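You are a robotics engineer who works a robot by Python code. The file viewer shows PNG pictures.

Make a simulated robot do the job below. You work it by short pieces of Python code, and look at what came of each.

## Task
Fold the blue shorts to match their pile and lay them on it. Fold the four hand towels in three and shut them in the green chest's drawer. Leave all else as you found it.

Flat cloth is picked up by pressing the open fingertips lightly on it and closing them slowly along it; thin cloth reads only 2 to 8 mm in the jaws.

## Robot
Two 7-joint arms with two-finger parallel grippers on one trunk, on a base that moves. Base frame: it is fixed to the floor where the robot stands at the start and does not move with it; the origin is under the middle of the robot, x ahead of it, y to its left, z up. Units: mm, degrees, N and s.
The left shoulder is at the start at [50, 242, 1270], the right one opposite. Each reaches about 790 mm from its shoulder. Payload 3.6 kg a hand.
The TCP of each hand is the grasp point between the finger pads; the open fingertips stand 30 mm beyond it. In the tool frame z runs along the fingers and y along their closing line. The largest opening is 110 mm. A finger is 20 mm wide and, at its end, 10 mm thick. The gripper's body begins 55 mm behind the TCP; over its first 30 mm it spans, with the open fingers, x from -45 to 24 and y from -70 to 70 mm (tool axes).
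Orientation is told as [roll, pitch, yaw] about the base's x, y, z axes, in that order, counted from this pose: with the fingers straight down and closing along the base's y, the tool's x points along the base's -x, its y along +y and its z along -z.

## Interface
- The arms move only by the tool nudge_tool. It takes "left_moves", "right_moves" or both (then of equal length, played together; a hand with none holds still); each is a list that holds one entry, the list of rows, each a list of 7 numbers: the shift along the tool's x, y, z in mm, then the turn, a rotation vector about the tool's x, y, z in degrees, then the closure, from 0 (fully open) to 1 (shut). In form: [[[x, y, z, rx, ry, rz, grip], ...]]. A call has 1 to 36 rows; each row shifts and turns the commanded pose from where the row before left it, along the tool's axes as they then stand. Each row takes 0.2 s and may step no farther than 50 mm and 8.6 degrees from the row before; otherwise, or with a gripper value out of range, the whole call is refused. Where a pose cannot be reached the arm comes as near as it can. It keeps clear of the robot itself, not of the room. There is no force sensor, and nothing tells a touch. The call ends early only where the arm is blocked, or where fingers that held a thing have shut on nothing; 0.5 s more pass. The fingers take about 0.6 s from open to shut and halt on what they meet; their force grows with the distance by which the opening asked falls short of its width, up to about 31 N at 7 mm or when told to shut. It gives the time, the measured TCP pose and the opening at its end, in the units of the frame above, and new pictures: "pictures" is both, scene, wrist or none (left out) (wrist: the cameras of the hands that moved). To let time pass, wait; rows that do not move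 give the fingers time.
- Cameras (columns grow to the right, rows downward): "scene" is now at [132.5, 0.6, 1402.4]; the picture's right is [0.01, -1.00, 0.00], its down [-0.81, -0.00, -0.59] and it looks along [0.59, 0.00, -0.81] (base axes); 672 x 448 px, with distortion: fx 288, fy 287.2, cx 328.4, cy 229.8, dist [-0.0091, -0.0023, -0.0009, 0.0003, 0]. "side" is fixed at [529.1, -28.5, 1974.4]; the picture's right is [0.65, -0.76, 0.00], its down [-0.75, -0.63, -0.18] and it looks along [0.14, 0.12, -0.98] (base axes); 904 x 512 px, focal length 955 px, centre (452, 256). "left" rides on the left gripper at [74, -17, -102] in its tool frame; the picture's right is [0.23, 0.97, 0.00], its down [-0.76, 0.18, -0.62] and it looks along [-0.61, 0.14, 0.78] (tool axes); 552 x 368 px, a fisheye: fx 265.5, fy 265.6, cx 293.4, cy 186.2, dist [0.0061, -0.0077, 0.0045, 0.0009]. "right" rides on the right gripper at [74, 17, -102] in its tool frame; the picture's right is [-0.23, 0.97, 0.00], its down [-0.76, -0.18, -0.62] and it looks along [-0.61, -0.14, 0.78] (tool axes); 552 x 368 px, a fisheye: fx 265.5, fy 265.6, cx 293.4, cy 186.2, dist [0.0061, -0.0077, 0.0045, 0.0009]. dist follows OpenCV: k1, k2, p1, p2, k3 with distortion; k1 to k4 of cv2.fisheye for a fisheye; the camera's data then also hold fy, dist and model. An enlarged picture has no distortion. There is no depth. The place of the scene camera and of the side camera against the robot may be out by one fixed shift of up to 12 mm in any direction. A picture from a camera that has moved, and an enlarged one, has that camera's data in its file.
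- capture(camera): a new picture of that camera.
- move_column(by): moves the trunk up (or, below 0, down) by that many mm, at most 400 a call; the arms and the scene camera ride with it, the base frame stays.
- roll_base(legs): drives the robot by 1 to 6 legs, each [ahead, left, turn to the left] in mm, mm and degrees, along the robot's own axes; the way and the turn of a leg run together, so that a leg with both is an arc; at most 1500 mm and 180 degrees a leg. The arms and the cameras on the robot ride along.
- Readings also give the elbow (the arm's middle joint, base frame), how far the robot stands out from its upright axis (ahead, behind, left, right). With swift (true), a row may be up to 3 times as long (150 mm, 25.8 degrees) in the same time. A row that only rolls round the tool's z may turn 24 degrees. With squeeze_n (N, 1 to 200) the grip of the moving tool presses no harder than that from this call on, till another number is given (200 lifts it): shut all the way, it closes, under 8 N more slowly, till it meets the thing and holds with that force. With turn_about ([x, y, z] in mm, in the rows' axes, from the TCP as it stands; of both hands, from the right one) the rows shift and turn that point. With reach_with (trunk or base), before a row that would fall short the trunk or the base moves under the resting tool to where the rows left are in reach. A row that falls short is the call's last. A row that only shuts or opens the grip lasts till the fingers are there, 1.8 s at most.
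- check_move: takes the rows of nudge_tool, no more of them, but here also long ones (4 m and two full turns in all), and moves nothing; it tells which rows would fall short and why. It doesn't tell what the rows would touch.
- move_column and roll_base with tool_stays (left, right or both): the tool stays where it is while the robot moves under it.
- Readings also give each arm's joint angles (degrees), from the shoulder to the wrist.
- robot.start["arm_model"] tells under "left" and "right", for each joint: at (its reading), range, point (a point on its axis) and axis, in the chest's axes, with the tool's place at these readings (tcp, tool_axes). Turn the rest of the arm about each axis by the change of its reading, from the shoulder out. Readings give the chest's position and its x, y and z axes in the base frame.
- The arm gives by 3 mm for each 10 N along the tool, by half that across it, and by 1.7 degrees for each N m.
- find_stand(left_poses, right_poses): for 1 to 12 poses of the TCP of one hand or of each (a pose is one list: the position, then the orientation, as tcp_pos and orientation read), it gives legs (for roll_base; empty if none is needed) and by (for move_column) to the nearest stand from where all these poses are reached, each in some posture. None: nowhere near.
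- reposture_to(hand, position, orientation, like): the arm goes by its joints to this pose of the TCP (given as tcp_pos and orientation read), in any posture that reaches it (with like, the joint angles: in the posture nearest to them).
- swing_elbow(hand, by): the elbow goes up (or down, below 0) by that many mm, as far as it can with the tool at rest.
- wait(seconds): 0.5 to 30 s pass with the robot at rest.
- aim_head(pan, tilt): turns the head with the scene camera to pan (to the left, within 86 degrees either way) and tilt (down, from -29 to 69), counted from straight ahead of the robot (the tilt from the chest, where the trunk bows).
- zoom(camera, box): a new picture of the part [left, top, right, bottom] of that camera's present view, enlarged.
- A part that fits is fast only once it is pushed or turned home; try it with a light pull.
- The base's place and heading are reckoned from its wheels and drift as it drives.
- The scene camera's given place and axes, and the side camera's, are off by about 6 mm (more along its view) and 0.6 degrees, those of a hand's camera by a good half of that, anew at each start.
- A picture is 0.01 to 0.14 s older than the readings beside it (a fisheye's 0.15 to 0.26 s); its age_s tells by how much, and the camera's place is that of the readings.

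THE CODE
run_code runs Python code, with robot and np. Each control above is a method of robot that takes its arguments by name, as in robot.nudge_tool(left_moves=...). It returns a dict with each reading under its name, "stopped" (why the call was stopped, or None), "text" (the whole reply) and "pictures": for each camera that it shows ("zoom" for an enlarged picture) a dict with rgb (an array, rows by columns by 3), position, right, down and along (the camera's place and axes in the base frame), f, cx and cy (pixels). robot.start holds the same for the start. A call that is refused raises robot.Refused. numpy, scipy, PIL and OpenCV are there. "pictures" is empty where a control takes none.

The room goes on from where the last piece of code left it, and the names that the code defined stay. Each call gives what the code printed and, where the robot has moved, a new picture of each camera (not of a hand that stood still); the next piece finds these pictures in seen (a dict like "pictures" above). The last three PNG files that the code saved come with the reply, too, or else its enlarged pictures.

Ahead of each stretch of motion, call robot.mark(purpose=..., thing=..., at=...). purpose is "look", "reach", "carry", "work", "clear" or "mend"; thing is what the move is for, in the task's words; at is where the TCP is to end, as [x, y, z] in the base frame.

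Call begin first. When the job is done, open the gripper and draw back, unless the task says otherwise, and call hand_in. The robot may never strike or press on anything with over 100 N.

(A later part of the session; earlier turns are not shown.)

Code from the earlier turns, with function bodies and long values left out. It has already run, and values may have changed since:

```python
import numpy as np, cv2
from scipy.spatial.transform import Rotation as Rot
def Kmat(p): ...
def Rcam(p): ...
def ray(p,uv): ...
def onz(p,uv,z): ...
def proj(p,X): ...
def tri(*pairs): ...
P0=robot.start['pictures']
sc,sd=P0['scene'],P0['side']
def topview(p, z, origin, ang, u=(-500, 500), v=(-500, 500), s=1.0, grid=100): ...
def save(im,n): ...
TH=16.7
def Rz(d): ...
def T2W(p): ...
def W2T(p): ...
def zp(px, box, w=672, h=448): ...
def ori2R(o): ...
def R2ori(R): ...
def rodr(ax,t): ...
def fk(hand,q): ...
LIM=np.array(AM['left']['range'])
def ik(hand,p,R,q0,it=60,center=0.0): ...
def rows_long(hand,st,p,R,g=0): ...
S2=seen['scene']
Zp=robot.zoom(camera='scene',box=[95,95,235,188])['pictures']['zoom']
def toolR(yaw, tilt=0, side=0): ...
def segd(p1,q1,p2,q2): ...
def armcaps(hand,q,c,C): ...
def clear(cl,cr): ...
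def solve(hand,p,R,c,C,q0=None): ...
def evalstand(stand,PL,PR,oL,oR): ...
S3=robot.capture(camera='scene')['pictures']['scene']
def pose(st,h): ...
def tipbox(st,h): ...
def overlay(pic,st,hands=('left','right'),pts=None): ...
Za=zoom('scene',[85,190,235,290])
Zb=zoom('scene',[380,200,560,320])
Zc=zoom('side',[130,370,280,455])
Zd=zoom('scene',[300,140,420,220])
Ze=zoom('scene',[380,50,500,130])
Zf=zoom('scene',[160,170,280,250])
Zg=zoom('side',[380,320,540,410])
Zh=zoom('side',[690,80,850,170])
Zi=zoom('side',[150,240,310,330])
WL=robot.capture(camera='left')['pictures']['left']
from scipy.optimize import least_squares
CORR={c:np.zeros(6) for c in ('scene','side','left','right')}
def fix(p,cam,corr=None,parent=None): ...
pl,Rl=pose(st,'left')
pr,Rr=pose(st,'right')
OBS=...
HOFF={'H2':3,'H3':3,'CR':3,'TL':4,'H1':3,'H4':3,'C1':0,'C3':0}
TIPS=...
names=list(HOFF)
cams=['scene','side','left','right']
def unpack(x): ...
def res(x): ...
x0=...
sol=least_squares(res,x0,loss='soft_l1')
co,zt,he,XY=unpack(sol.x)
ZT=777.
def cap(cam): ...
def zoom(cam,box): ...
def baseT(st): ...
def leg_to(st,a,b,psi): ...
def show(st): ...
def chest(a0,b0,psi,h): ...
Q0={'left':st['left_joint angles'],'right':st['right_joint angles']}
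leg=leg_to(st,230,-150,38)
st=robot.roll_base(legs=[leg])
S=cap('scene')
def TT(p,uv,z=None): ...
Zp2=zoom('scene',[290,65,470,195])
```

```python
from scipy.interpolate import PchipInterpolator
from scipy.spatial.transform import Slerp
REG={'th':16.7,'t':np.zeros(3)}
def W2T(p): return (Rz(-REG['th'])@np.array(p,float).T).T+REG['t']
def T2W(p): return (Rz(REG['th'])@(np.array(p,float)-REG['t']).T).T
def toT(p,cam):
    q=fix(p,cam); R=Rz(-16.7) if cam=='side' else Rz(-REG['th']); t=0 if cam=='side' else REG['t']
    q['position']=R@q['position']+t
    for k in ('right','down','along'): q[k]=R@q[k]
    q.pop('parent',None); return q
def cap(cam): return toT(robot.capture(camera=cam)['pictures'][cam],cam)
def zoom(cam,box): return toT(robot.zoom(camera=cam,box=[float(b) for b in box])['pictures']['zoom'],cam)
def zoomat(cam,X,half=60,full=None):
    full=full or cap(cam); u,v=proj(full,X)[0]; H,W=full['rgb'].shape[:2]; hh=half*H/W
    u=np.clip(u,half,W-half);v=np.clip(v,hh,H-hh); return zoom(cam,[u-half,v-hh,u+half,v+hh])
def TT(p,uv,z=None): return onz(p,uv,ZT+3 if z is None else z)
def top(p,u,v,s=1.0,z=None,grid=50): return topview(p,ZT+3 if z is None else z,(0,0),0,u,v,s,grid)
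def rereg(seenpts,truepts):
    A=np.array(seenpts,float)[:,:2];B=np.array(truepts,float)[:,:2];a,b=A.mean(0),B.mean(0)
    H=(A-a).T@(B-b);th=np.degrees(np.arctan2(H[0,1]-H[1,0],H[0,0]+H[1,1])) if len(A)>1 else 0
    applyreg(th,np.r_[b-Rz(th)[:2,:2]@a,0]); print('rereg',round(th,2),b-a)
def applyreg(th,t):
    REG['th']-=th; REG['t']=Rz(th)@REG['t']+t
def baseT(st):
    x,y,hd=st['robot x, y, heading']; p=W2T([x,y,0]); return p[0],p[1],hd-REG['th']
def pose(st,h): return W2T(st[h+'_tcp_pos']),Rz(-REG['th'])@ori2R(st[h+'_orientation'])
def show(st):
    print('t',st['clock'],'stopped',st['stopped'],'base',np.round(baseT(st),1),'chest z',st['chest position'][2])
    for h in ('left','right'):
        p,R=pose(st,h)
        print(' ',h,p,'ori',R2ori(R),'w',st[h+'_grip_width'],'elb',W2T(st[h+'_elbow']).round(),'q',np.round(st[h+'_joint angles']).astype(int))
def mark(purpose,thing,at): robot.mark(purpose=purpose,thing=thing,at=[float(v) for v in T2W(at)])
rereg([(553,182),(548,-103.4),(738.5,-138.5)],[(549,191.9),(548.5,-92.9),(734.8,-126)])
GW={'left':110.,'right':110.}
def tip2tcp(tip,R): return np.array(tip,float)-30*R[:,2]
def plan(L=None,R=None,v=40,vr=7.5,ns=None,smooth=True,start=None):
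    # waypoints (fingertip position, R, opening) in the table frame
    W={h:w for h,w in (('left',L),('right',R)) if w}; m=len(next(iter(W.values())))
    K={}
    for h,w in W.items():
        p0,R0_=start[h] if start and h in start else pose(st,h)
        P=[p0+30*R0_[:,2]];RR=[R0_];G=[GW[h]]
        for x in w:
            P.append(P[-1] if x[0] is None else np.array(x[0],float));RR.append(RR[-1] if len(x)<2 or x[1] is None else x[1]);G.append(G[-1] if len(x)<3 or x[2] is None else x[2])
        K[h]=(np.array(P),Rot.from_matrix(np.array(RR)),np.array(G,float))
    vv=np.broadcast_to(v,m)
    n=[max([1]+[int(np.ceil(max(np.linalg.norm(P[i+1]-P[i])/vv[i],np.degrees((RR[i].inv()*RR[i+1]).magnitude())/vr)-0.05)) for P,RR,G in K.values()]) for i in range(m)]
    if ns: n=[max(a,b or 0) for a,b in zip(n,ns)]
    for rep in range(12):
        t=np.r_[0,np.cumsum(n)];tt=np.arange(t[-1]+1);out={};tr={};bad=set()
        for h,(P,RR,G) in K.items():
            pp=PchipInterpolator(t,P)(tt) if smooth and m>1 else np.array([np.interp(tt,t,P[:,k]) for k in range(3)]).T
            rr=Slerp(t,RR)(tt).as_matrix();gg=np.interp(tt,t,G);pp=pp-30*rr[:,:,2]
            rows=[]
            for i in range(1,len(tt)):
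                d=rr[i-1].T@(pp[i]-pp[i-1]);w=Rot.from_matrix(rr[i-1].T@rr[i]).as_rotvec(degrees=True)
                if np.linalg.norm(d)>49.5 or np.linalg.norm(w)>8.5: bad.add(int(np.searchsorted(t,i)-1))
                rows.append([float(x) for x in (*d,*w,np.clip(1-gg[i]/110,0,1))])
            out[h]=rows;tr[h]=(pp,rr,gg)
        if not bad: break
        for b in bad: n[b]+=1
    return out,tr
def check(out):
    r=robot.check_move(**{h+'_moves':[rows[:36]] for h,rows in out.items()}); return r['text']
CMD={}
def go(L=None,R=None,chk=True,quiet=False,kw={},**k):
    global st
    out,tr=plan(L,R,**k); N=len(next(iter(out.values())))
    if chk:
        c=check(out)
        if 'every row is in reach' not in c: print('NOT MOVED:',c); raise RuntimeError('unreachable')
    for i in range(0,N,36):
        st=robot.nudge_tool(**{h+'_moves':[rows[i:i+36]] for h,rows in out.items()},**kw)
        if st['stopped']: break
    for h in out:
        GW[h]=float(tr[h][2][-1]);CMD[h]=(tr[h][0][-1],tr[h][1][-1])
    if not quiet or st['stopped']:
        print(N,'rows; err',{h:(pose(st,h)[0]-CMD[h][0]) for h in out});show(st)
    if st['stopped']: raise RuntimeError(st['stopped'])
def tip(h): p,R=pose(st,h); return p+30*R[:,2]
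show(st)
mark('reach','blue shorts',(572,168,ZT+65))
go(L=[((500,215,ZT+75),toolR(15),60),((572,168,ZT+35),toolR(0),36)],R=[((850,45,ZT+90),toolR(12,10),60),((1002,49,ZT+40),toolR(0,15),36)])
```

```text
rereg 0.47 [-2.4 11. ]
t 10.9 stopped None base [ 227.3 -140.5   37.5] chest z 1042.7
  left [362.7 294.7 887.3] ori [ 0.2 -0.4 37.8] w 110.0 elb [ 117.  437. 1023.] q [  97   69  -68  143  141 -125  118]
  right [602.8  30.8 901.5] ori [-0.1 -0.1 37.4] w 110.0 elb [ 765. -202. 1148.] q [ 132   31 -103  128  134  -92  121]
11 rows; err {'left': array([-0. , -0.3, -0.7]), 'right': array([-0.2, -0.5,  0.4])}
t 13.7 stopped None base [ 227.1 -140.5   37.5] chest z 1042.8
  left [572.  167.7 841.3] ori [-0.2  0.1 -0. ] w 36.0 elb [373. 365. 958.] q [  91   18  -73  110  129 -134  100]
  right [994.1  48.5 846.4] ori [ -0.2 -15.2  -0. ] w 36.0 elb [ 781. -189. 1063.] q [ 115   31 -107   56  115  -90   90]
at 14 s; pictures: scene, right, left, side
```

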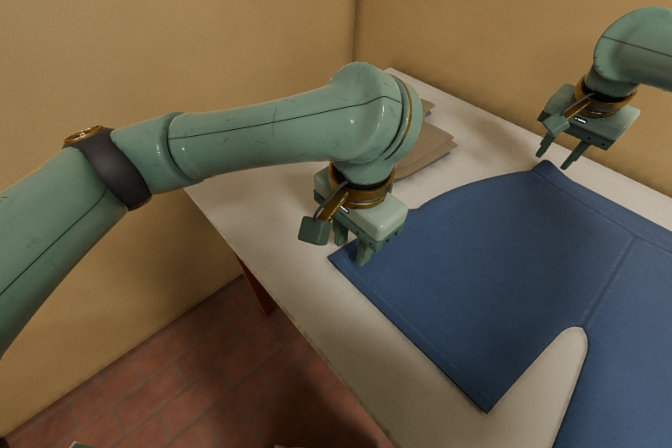

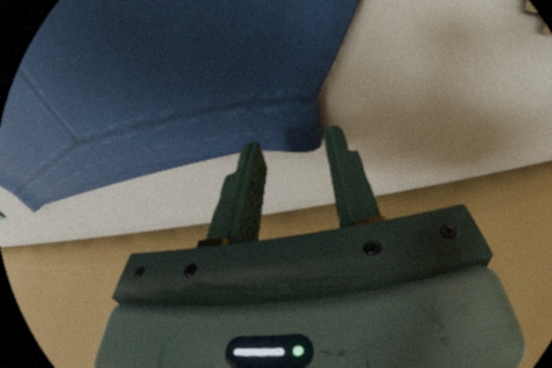

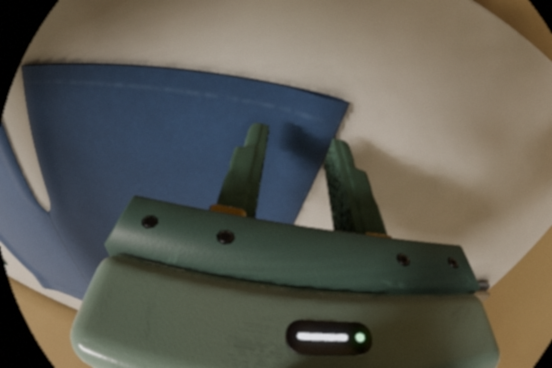

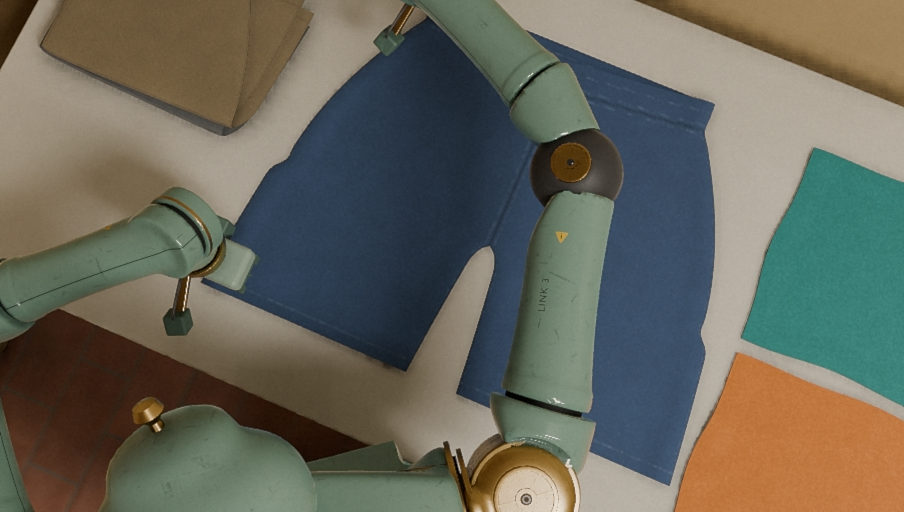

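```python
def tipbox(st,h):
    p,R=pose(st,h);w=st[h+'_grip_width']/2;out=[]
    for sg in (-1,1):
        out.append(np.array([p+R@[x,sg*y,30] for x,y in ((-10,w),(10,w),(10,w+8),(-10,w+8))]))
    return out
WL=cap('left');WR=cap('right');S=cap('scene')
print(TT(WL,[(350,102),(24,65)]),TT(WR,[(321,150),(319,95)],ZT+6),TT(S,[(328,258)]))
ZL=zoom('left',[210,70,400,197]);ZR=zoom('right',[200,70,390,197])
Z1=zoomat('scene',tip('left'),50,S);Z2=zoomat('scene',tip('right'),50,S)
def up(im,k): return cv2.resize(im,None,fx=k,fy=k,interpolation=cv2.INTER_CUBIC)
def mosaic(ims,cols=2,w=672):
    ims=[cv2.resize(i,(w,int(i.shape[0]*w/i.shape[1]))) if i.shape[1]!=w else i for i in ims]
    H=max(i.shape[0] for i in ims);ims=[np.pad(i,((0,H-i.shape[0]),(0,0),(0,0))) for i in ims]
    while len(ims)%cols: ims.append(ims[0]*0)
    return np.vstack([np.hstack(ims[i:i+cols]) for i in range(0,len(ims),cols)])
save(mosaic([overlay(ZL,st,['left']),overlay(ZR,st,['right']),overlay(Z1,st),overlay(Z2,st)]),'a.png')
```

```text
[[546.5 195.5 780. ]
 [546.7 -83.8 780. ]] [[1041.4   63.9  783. ]
 [ 990.    70.1  783. ]] [[548.8 190.6 780. ]]
at 14 s; pictures: a.png
```

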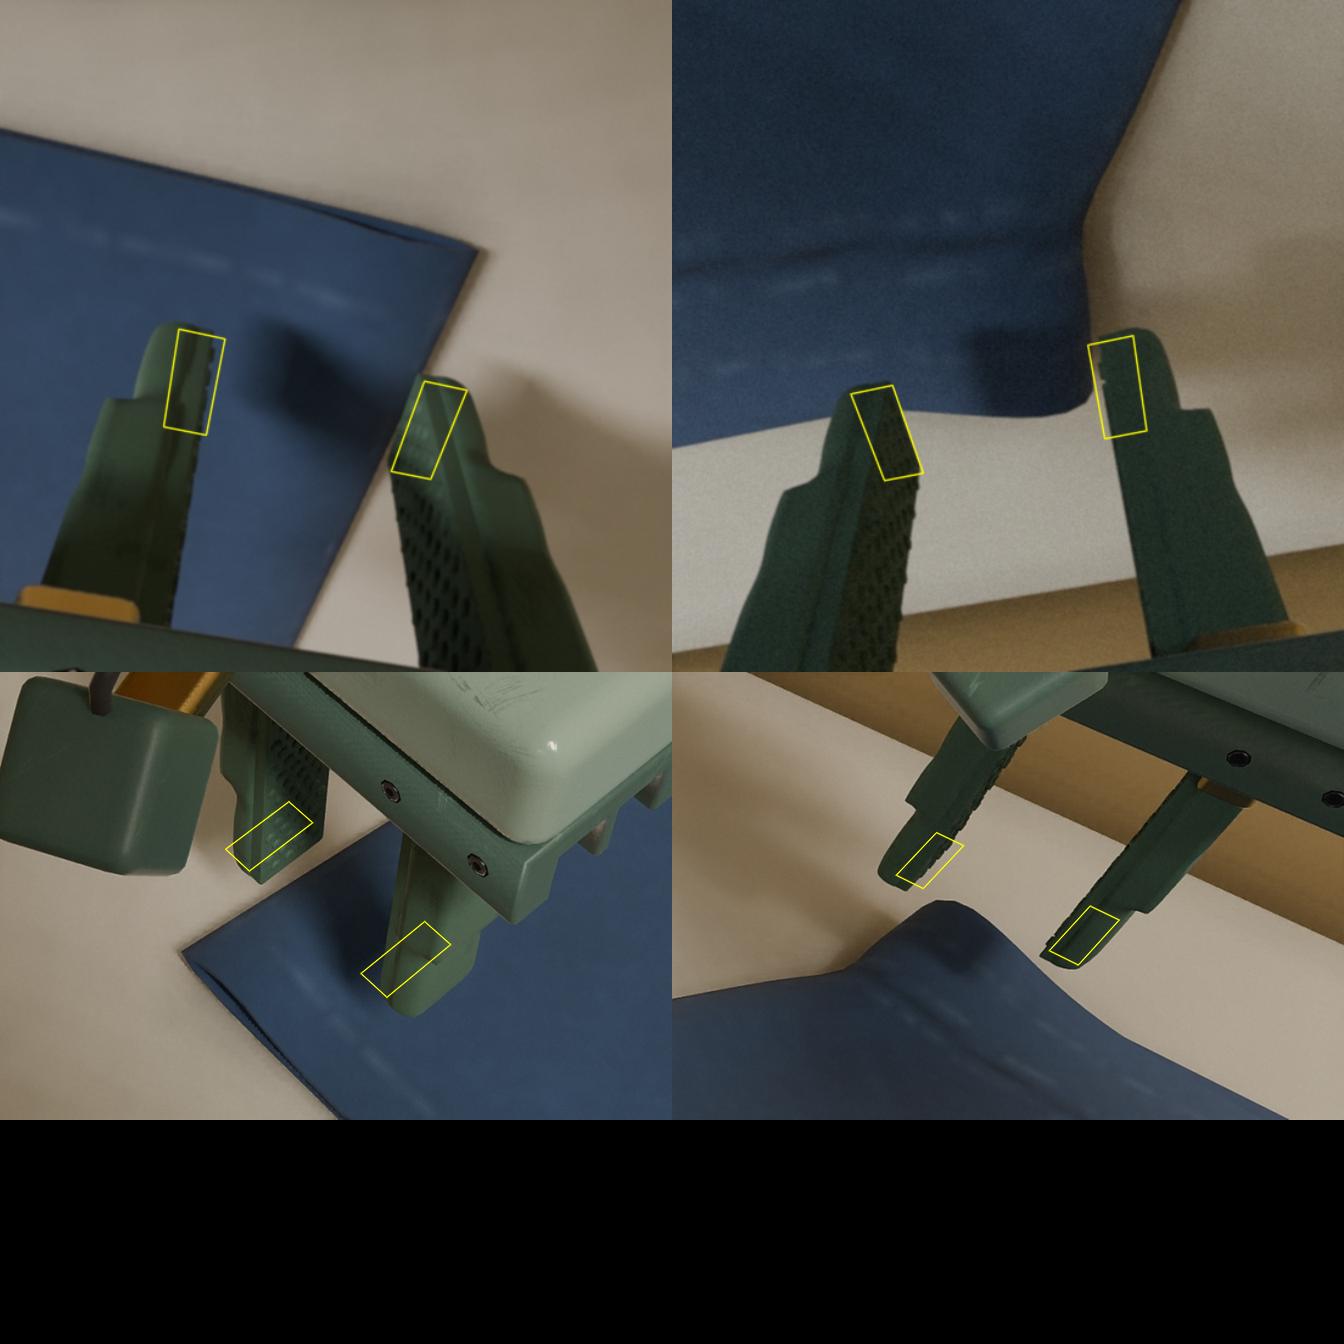

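```python
mark('reach','blue shorts',(572,169,ZT+30))
go(L=[((572,169,ZT+10),toolR(0),36),((572,169,ZT-1),None,36)],R=[((1002,47,ZT+12),toolR(0,15),36),((1002,47,ZT+1),None,36)],v=[15,6])
def look2():
    global ZL,ZR,S
    S=cap('scene');ZL=zoom('left',[210,70,400,197]);ZR=zoom('right',[200,70,390,197])
    Z1=zoomat('scene',tip('left'),50,S);Z2=zoomat('scene',tip('right'),50,S)
    save(mosaic([ZL['rgb'][100:548*ZL['rgb'].shape[0]//672],ZR['rgb'][100:548*ZL['rgb'].shape[0]//672],Z1['rgb'],Z2['rgb']]),'a.png')
look2();print(ZL['rgb'].shape)
```

```text
4 rows; err {'left': array([ 0.2, -0. ,  6. ]), 'right': array([0.2, 0.1, 6.9])}
t 14.8 stopped None base [ 227.2 -140.4   37.5] chest z 1043.4
  left [572.2 169.  812. ] ori [-0.  -0.5  0.1] w 36.0 elb [365. 361. 933.] q [  86   18  -73  110  122 -133   98]
  right [994.4  47.1 813.9] ori [  0.2 -15.2  -0. ] w 36.0 elb [ 782. -187. 1045.] q [ 111   31 -107   55  112  -86   89]
(552, 552, 3)
at 15 s; pictures: scene, right, left, side, a.png
```

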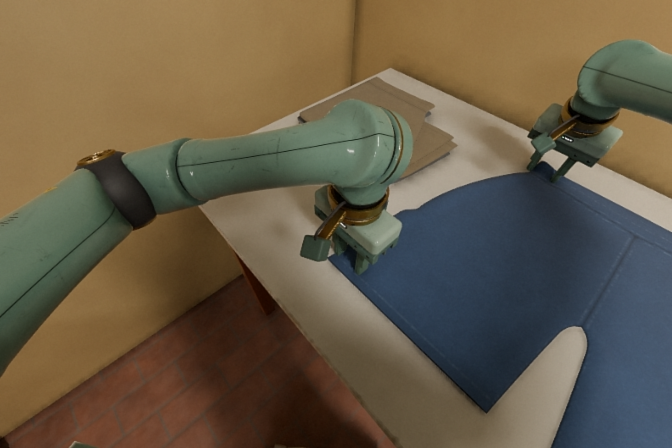

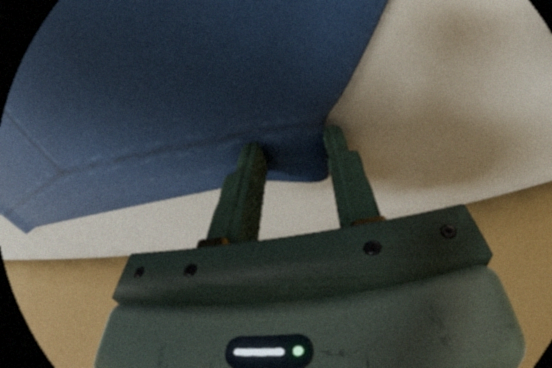

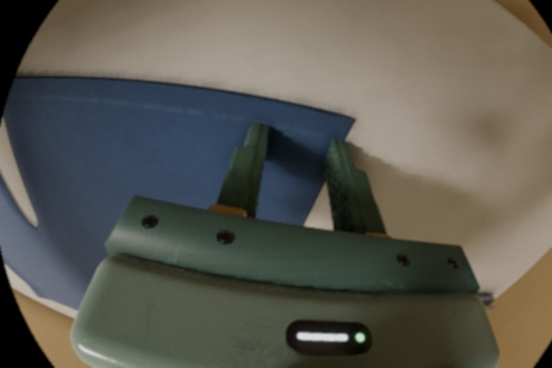

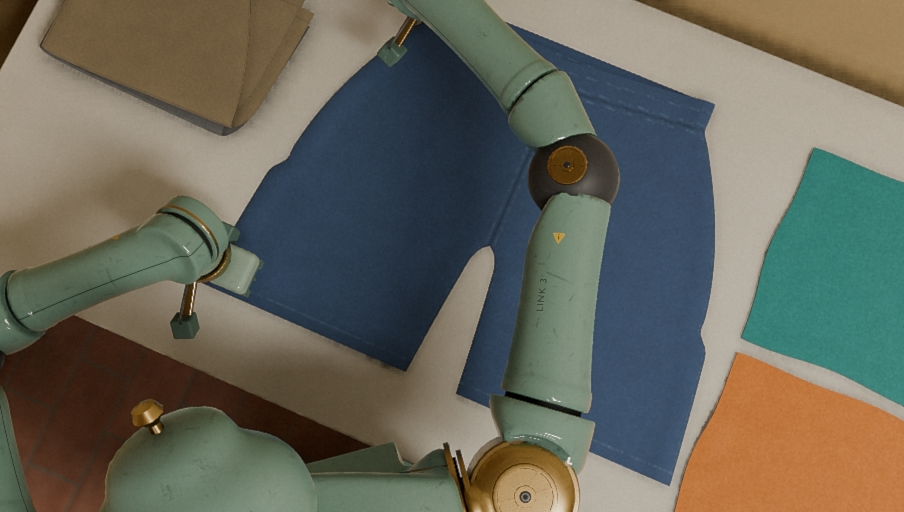

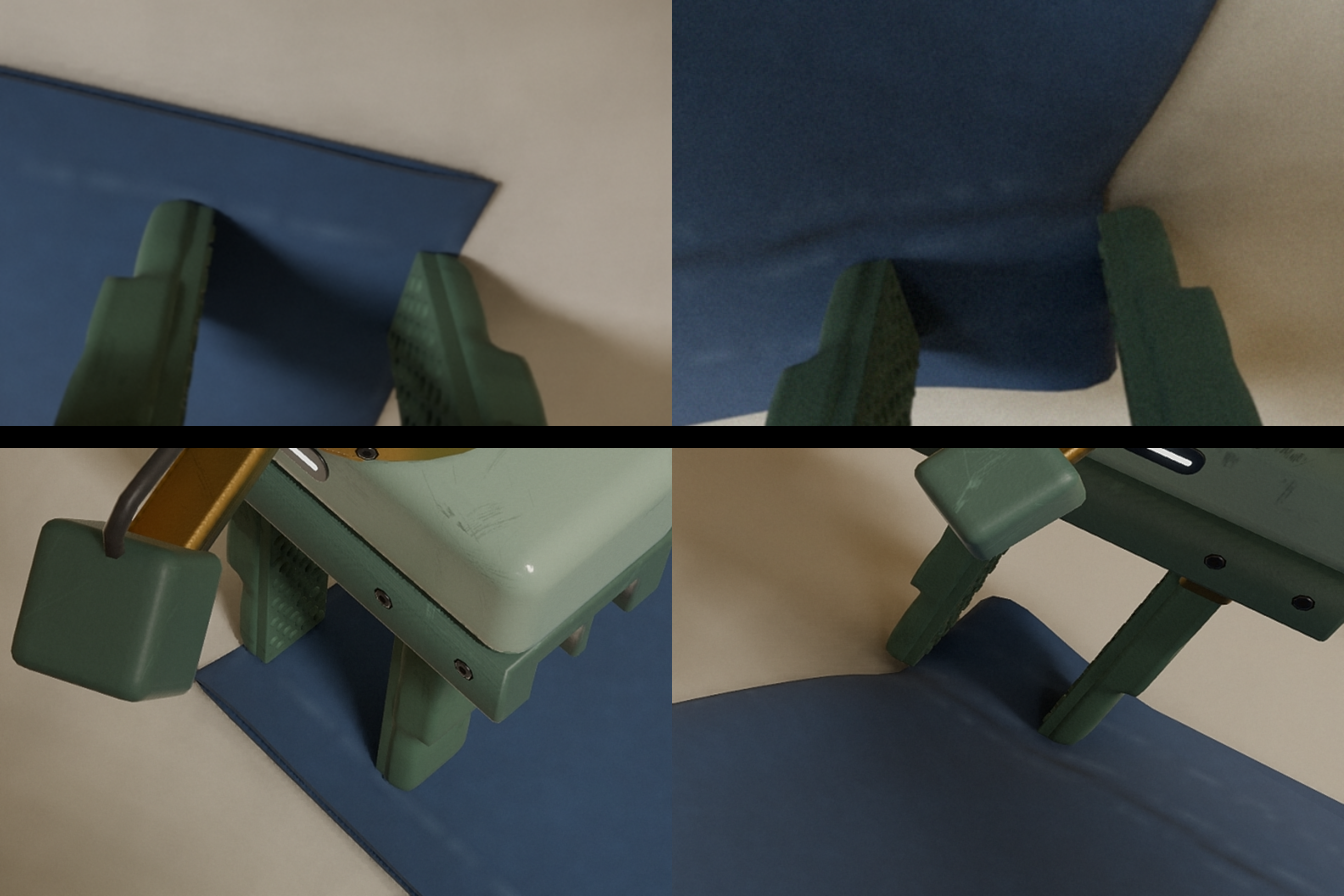

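```python
def pinch(hands,w0=None,up=0,step=6):
    global st
    mv={}
    w0=w0 or max(GW[h] for h in hands); ws=list(np.linspace(w0,12,max(2,int(round((w0-12)/step))+1))[1:])+[0,0]
    for h in hands:
        p,R=pose(st,h);d=R.T@[0,0,up]
        mv[h+'_moves']=[[[float(x) for x in (*(d if i==0 else (0,0,0)),0,0,0,1-min(w,GW[h])/110)] for i,w in enumerate(ws)]];GW[h]=0.
    st=robot.nudge_tool(**mv);show(st)
pinch(['left','right'],up=1.5)
look2()
```

```text
t 21.1 stopped None base [ 227.1 -140.4   37.5] chest z 1042.9
  left [572.1 168.  812.9] ori [ 0.1 -0.4  0.1] w 6.2 elb [367. 360. 930.] q [  86   18  -73  110  123 -134   99]
  right [993.3  47.4 814.2] ori [  0.2 -14.9   0.1] w 6.2 elb [ 782. -187. 1044.] q [ 111   31 -106   55  112  -86   89]
at 21 s; pictures: scene, right, left, side, a.png
```

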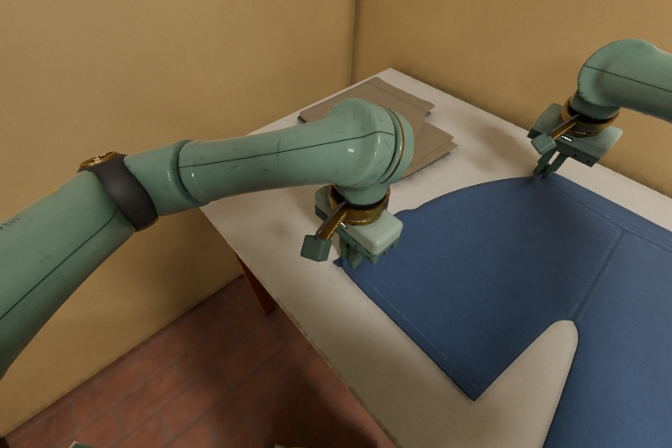

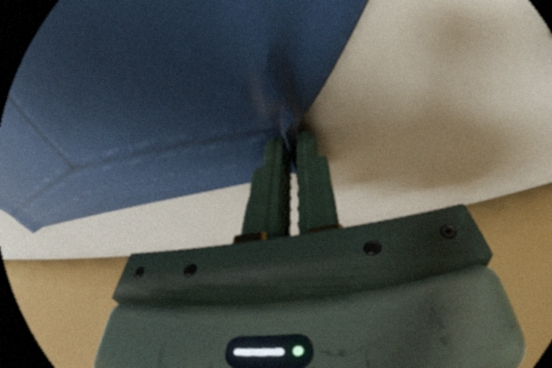

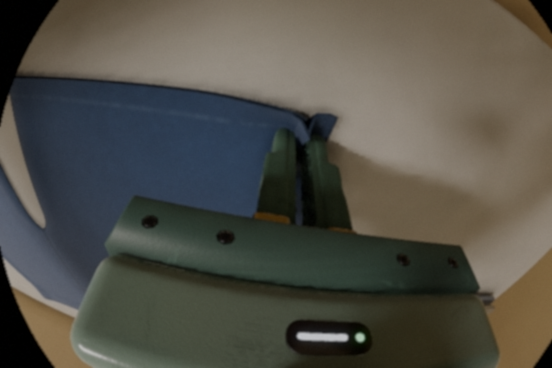

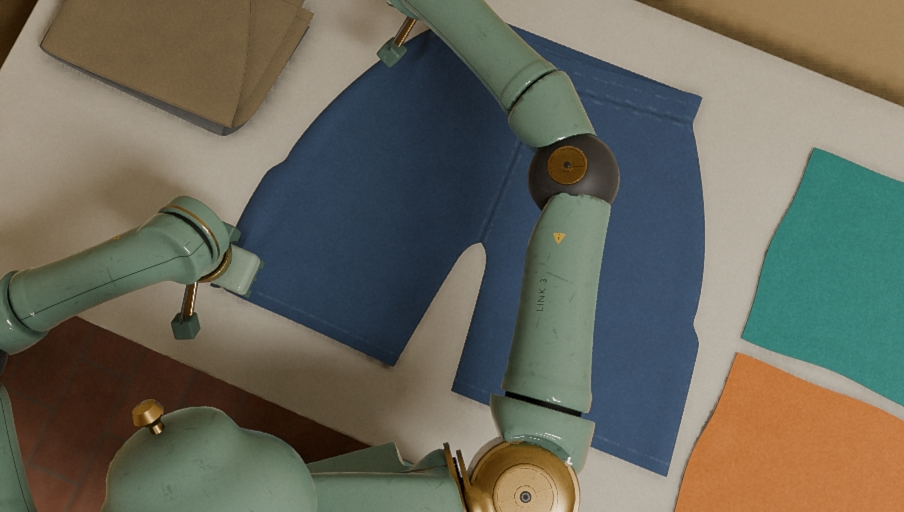

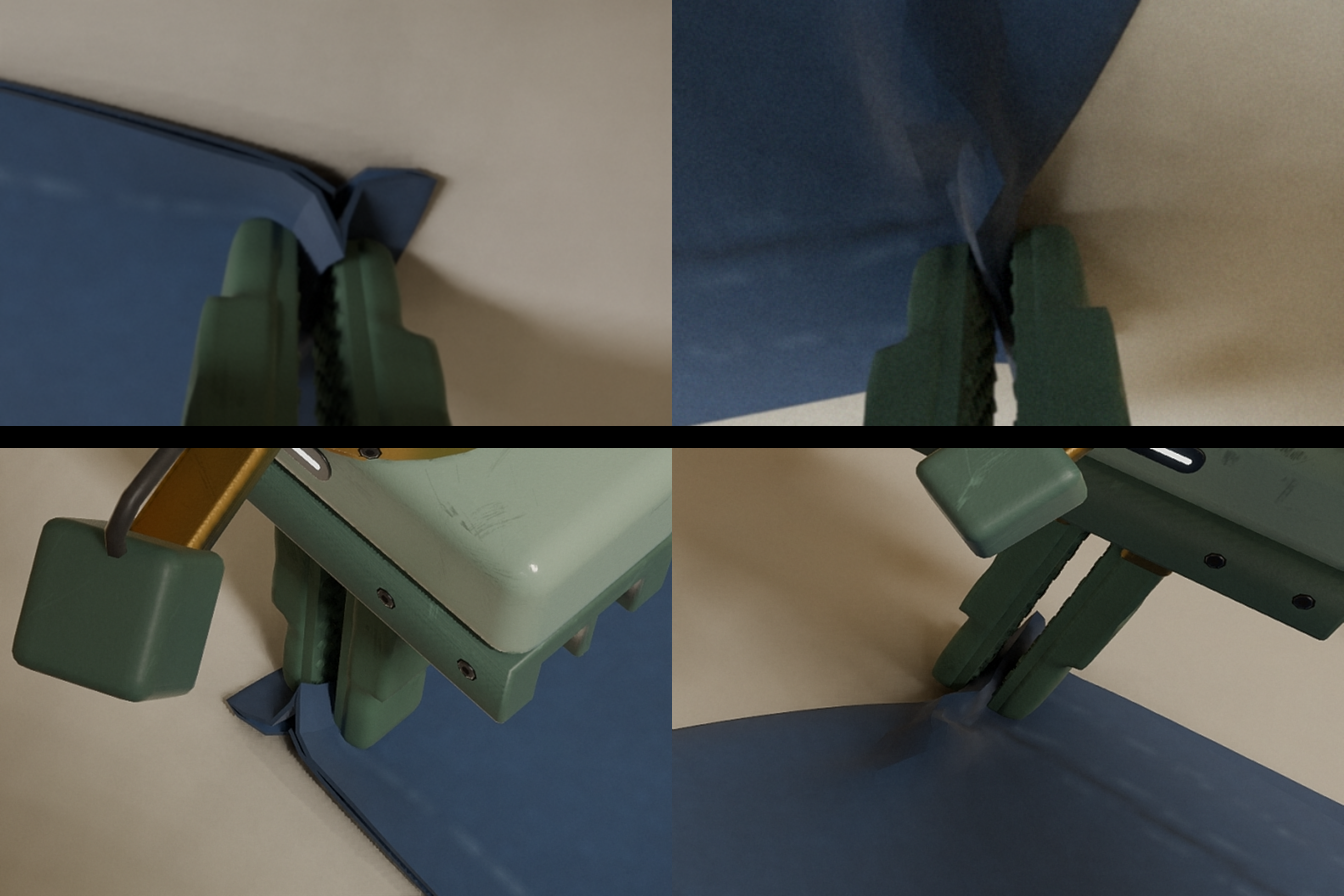

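```python
ZT=779.
SD=cap('side')
print(TT(SD,[(701,97),(666,476),(480,243),(452,389),(395,366),(693,123),(696,328)]))
def simul(stand,PL,PR,oL,oR,q0=None):
    c,C=chest(*stand);q0=q0 or {h:st[h+'_joint angles'] for h in('left','right')}
    RL,RR=toolR(*oL),toolR(*oR)
    ql,el=solve('left',tip2tcp(PL,RL),RL,c,C,q0['left']);qr,er=solve('right',tip2tcp(PR,RR),RR,c,C,q0['right'])
    cl,cr=armcaps('left',ql,c,C),armcaps('right',qr,c,C)
    print(stand,'err',round(el),round(er),'clear',round(clear(cl,cr)),ql.round().astype(int),qr.round().astype(int),'elb',cl[0][1].round(),cr[0][1].round())
    return {'left':ql,'right':qr}
q=simul((227,-140,37.5,-230),(572,20,930),(1000,0,860),(0,0,0),(0,15,0))
q=simul((227,-350,37.5,-230),(572,-190,930),(1000,-210,860),(0,0,0),(0,15,0),q)
q=simul((227,-520,37.5,-230),(572,-190,930),(1000,-210,860),(0,0,0),(0,15,0),q)
q=simul((227,-520,37.5,-230),(572,-360,930),(1000,-210,860),(0,0,0),(0,15,0),q)
for b0 in (-480,-520,-560):
  for sL in (0,15,30):
    simul((227,b0,37.5,-230),(572,-398,800),(1000,-265,800),(0,0,sL),(0,15,30),q)
```

```text
[[1029.9 -304.4  782. ]
 [ 558.  -435.3  782. ]
 [ 735.4 -113.9  782. ]
 [ 551.7 -154.   782. ]
 [ 549.8  -77.5  782. ]
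 [ 992.4 -307.3  782. ]
 [ 742.1 -405.3  782. ]]
(227, -140, 37.5, -230) err 0 0 clear 106 [ 114   -4  -74  103  147 -130  119] [ 120   40 -106   67  117  -95   93] elb [ 456.  275. 1078.] [ 785. -243. 1085.]
(227, -350, 37.5, -230) err 0 0 clear 106 [ 114   -4  -74  103  147 -130  119] [ 120   40 -106   67  117  -95   93] elb [ 456.   65. 1078.] [ 785. -453. 1085.]
(227, -520, 37.5, -230) err 0 569 clear 29 [ 109   20  -70  105  151 -140  103] [131 -22 -58   3  83 -72  30] elb [ 373.   -3. 1053.] [ 590. -370. 1163.]
(227, -520, 37.5, -230) err 0 1068 clear 37 [ 114   -4  -74  103  147 -130  119] [ 169  -22 -146    3  -46   50  171] elb [ 456. -105. 1078.] [ 521. -433. 1274.]
(227, -480, 37.5, -230) err 0 417 clear -105 [  94  -16  -85   99  123 -125  120] [  90  -22 -144    3 -162  126 -171] elb [ 477. -128.  972.] [ 604. -328.  930.]
(227, -480, 37.5, -230) err 41 417 clear -87 [ 103  -22  -92   92  132 -132  128] [  90  -22 -144    3 -162  126 -171] elb [ 489. -156. 1014.] [ 604. -328.  930.]
(227, -480, 37.5, -230) err 136 417 clear -78 [ 105  -22  -97   85  146 -150  143] [  90  -22 -144    3 -162  126 -171] elb [ 490. -155. 1022.] [ 604. -328.  930.]
(227, -520, 37.5, -230) err 0 0 clear 113 [  94  -10  -83  104  124 -127  119] [ 118   35 -123   65  -80   43 -127] elb [ 464. -134.  968.] [ 785. -598. 1071.]
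(227, -520, 37.5, -230) err 0 0 clear 61 [ 105  -19  -93   97  131 -130  125] [ 118   35 -123   65  -80   43 -127] elb [ 486. -178. 1021.] [ 785. -598. 1071.]
(227, -520, 37.5, -230) err 67 0 clear 60 [ 106  -22  -98   90  144 -147  140] [ 118   35 -123   65  -80   43 -127] elb [ 490. -195. 1027.] [ 785. -598. 1071.]
(227, -560, 37.5, -230) err 0 689 clear -16 [  93   -3  -82  107  125 -129  116] [  80   -3 -137    3  -99  163   56] elb [ 448. -143.  962.] [ 664. -486.  871.]
(227, -560, 37.5, -230) err 0 689 clear -30 [ 104  -12  -92  102  130 -132  124] [  80   -3 -137    3  -99  163   56] elb [ 475. -182. 1016.] [ 664. -486.  871.]
(227, -560, 37.5, -230) err 1 689 clear -35 [ 110  -22 -100   95  139 -140  133] [  80   -3 -137    3  -99  163   56] elb [ 490. -235. 1043.] [ 664. -486.  871.]
at 21 s; pictures: none, as the robot has not moved
```

```python
def ik(hand,p,R,q0,it=80,center=0.0):
    q=np.array(q0,float); mid=LIM.mean(1); half=(LIM[:,1]-LIM[:,0])/2
    for k in range(it):
        pp,RR,pts,axs=fk(hand,q)
        e=np.r_[p-pp,200*cv2.Rodrigues(R@RR.T)[0].ravel()]
        n=np.linalg.norm(e)
        if n<0.3: break
        J=np.r_[np.cross(axs,pp-pts).T,200*axs.T]
        if n>60: e=e*60/n
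        Ji=J.T@np.linalg.inv(J@J.T+(400+min(n,60)*40)*np.eye(6))
        u=(q-mid)/half
        dq=Ji@e+(np.eye(7)-Ji@J)@(-((np.abs(u)>0.93)*np.sign(u)*0.04))
        q=np.clip(q+np.degrees(dq),LIM[:,0]+1,LIM[:,1]-1)
    pp,RR,pts,axs=fk(hand,q)
    return q,np.linalg.norm(p-pp),np.degrees(np.linalg.norm(cv2.Rodrigues(R@RR.T)[0])),pts
def solve(hand,p,R,c,C,q0=None):
    q,e,er,pts=ik(hand,C.T@(np.array(p,float)-c),C.T@R,Q0[hand] if q0 is None else q0)
    return q,e+3*er
q=simul((227,-140,37.5,-230),(574,20,950),(1000,0,860),(0,0,0),(0,15,25))
q=simul((227,-510,37.5,-230),(574,-340,950),(1000,-220,860),(0,0,0),(0,15,25),q)
q=simul((227,-510,37.5,-230),(574,-390,800),(1000,-255,800),(0,0,10),(0,15,30),q)
mark('work','blue shorts',(574,20,980))
go(L=[((573,145,840),toolR(0)),((574,20,940),toolR(0))],R=[((1000,38,815),toolR(0,15,8)),((1000,-5,862),toolR(0,15,25))],v=22)
```

```text
(227, -140, 37.5, -230) err 0 0 clear 127 [ 117   -4  -73  101  150 -130  118] [115  56 -98  81 112 -70  85] elb [ 454.  273. 1097.] [ 780. -329. 1057.]
(227, -510, 37.5, -230) err 0 0 clear 90 [ 117   -3  -73  101  150 -131  117] [112  29 -97  53 113 -70  85] elb [ 450.  -89. 1095.] [ 780. -549. 1056.]
(227, -510, 37.5, -230) err 0 0 clear 79 [ 102  -16  -90   99  128 -128  123] [106  39 -97  65 106 -57  83] elb [ 481. -154. 1006.] [ 788. -603. 1024.]
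11 rows; err {'left': array([ 1.2,  1.1, -5.6]), 'right': array([ 0.7, -0.4, -6.1])}
t 23.9 stopped None base [ 227.1 -140.4   37.5] chest z 1042.3
  left [575.2  21.1 964.4] ori [-0.1  0.6 -0.1] w 4.3 elb [ 455.  275. 1086.] q [ 116   -4  -75  101  148 -129  117]
  right [992.9 -17.6 882.2] ori [ 25.5 -13.5  -6.5] w 5.0 elb [ 778. -333. 1054.] q [114  58 -97  81 111 -71  85]
at 24 s; pictures: scene, right, left, side
```

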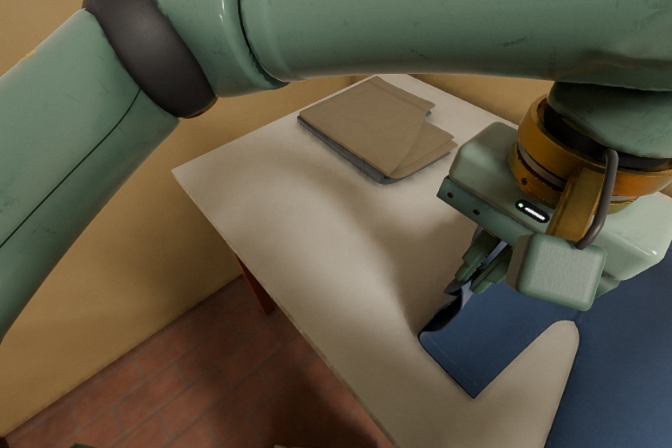

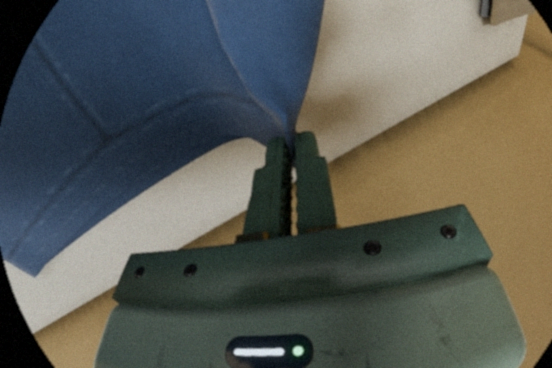

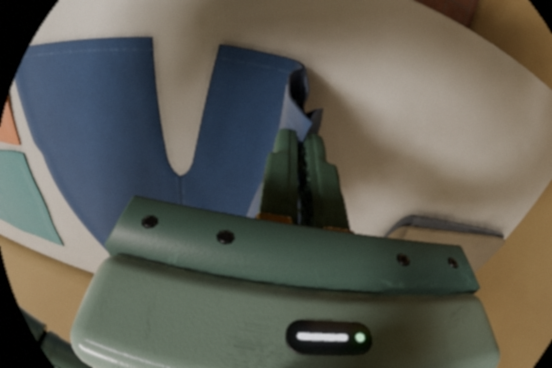

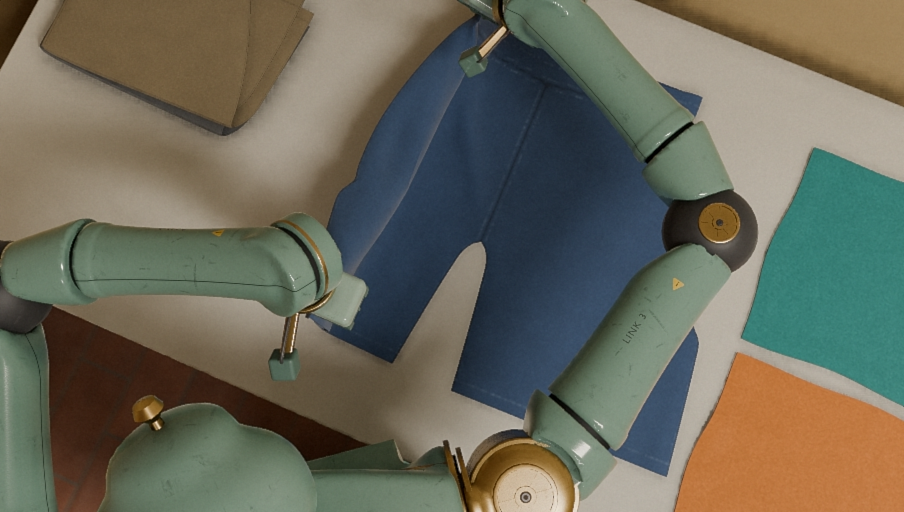

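```python
def drive(a,b,psi,stays=None,via=None):
    global st
    legs=[leg_to(st,a,b,psi)]
    st=robot.roll_base(legs=legs,**({'tool_stays':stays} if stays else {}));show(st)
a0,b0,p0=baseT(st)
mark('work','blue shorts',(574,-190,965))
drive(a0,b0-210,p0)
```

```text
t 26.2 stopped None base [ 224.  -347.7   37.2] chest z 1042.5
  left [ 572.  -189.2  965. ] ori [ 0.3  0.3 -0.2] w 4.3 elb [ 453.   65. 1088.] q [ 116   -4  -75  102  148 -129  117]
  right [ 991.2 -228.3  882.6] ori [ 25.6 -13.5  -6.6] w 5.0 elb [ 775. -542. 1054.] q [114  58 -97  81 111 -71  85]
at 26 s; pictures: scene, right, left, side
```

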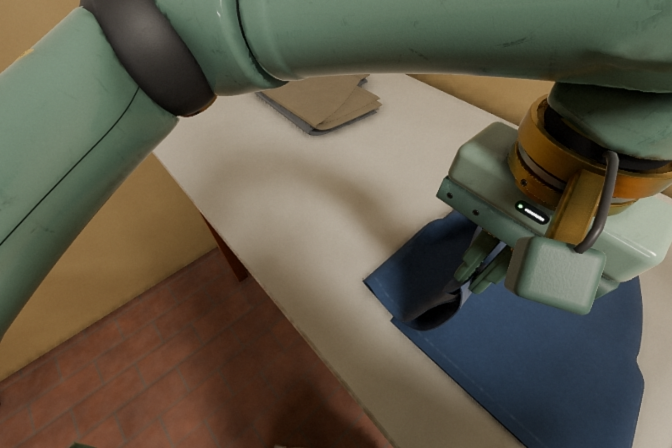

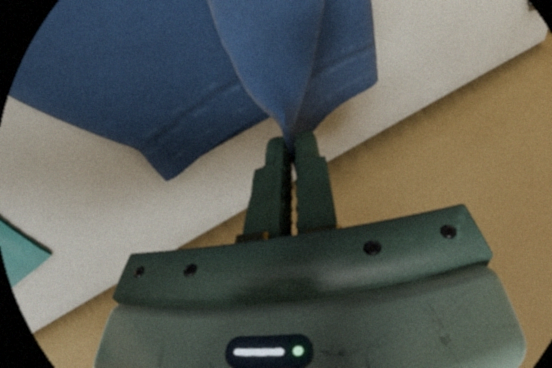

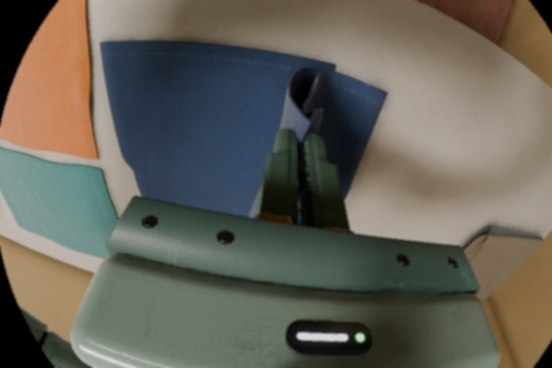

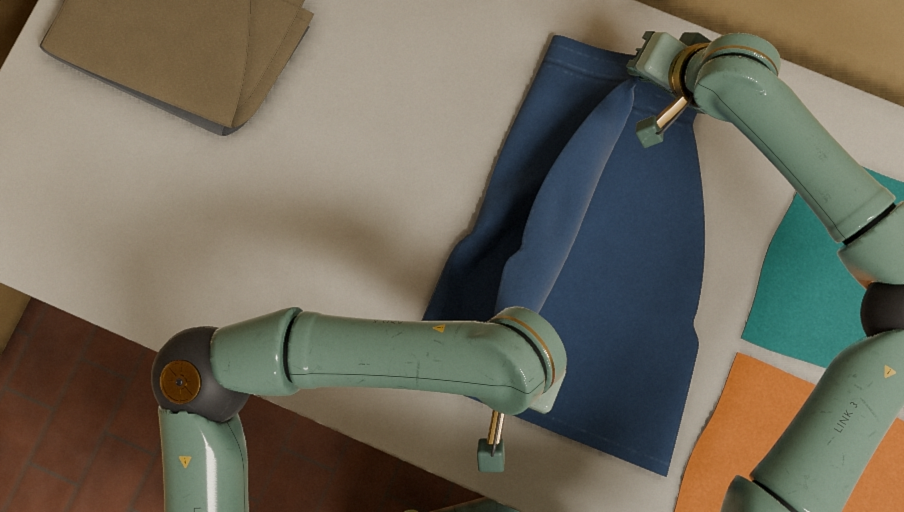

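```python
mark('work','blue shorts',(574,-330,965))
drive(227,-490,37.5,stays='right')
```

```text
t 30.0 stopped None base [ 234.9 -490.6   38.1] chest z 1042.5
  left [ 577.6 -328.2  964.5] ori [0.4 0.1 0.4] w 4.3 elb [ 456.  -75. 1088.] q [ 116   -4  -75  102  147 -129  117]
  right [ 991.9 -225.9  882.2] ori [ 25.7 -13.7  -6.5] w 5.0 elb [ 789. -549. 1052.] q [112  33 -95  60 110 -71  88]
at 30 s; pictures: scene, left, side
```

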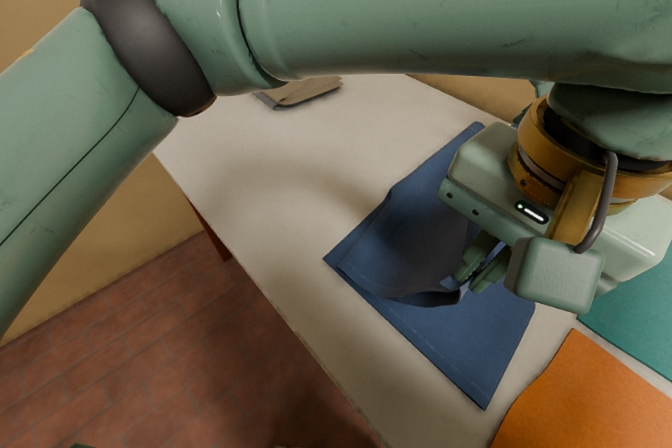

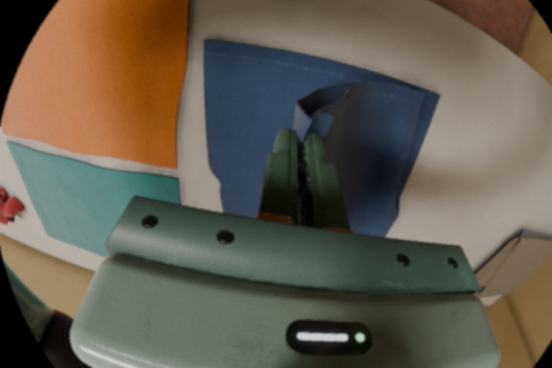

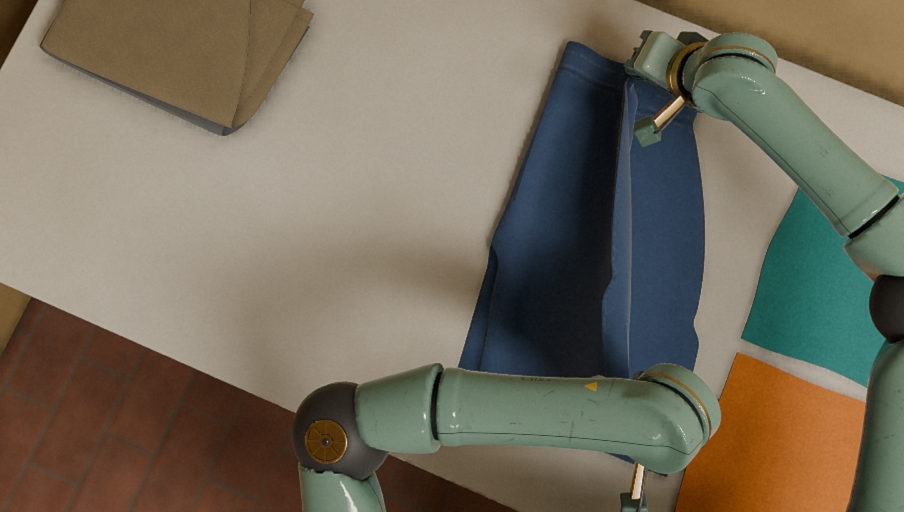

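```python
SD=cap('side');S=cap('scene');WL=cap('left');WR=cap('right')
print('side',TT(SD,[(570,41),(490,246),(696,328)]))
print('scene',TT(S,[(322,258),(484,409),(574,328)]),'left',TT(WL,[(439,94),(204,39),(176,167)]))
print('orange corner by side',TT(SD,[(736,352)]))
save(mosaic([top(SD,(500,1080),(-500,0),1.3),top(S,(500,1080),(-500,0),1.3)],w=650),'a.png')
save(mosaic([zoom('left',[190,20,450,200])['rgb'],zoom('right',[150,0,410,200])['rgb']],w=552),'b.png')
```

```text
side [[1034.7 -117.1  782. ]
 [ 736.9 -127.2  782. ]
 [ 742.1 -405.3  782. ]]
scene [[ 542.9 -153.8  782. ]
 [ 551.1 -436.7  782. ]
 [ 729.3 -468.3  782. ]] left [[ 544.2 -159.3  782. ]
 [ 551.5 -435.7  782. ]
 [ 727.4 -464.3  782. ]]
orange corner by side [[ 733.6 -461.7  782. ]]
at 31 s; pictures: a.png, b.png
```

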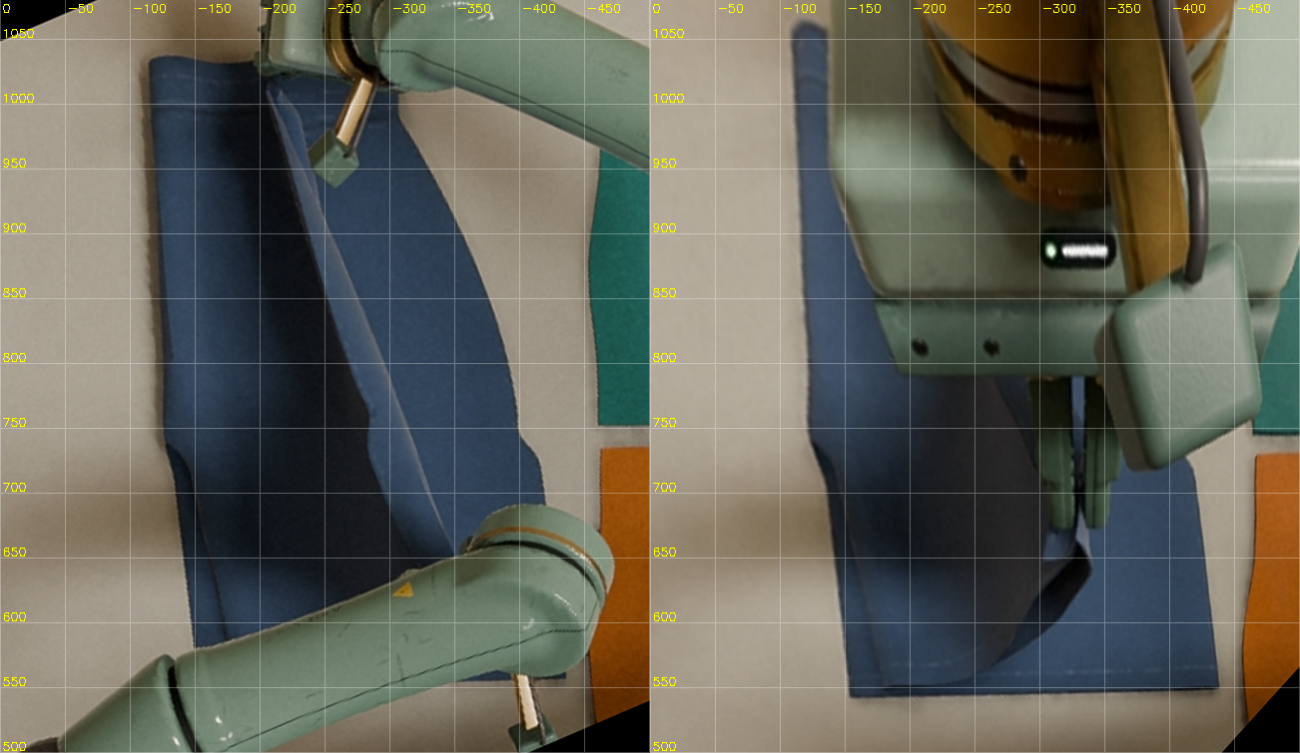

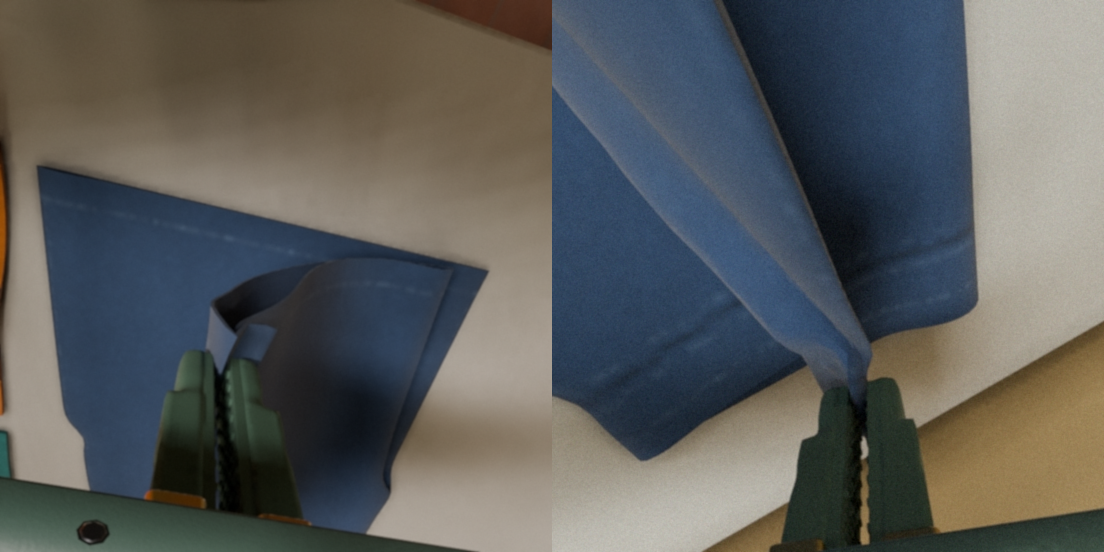

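```python
applyreg(0,np.array([6,2,0.]))
print(tip('left'),tip('right'))
mark('work','blue shorts',(578,-408,830))
go(L=[((584,-378,875),toolR(0,0,6)),((578,-404,800),toolR(0,0,10))],R=[((1003,-238,836),toolR(0,15,28)),((1005,-260,803),toolR(0,15,30))],v=18)
```

```text
[ 583.5 -326.   934.5] [1005.7 -211.7  855.9]
10 rows; err {'left': array([ 2.,  1., -0.]), 'right': array([-1.5, -0.6,  0.5])}
t 33.1 stopped None base [ 240.8 -488.6   38.1] chest z 1042.1
  left [ 580.  -408.2  829.5] ori [10.1 -0.4  0.1] w 4.3 elb [ 497. -164. 1017.] q [ 104  -22  -91   95  128 -125  123]
  right [ 995.7 -275.1  828.6] ori [ 31.  -12.9  -7.3] w 5.0 elb [ 799. -614. 1021.] q [105  46 -94  73 103 -59  85]
at 33 s; pictures: scene, right, left, side
```

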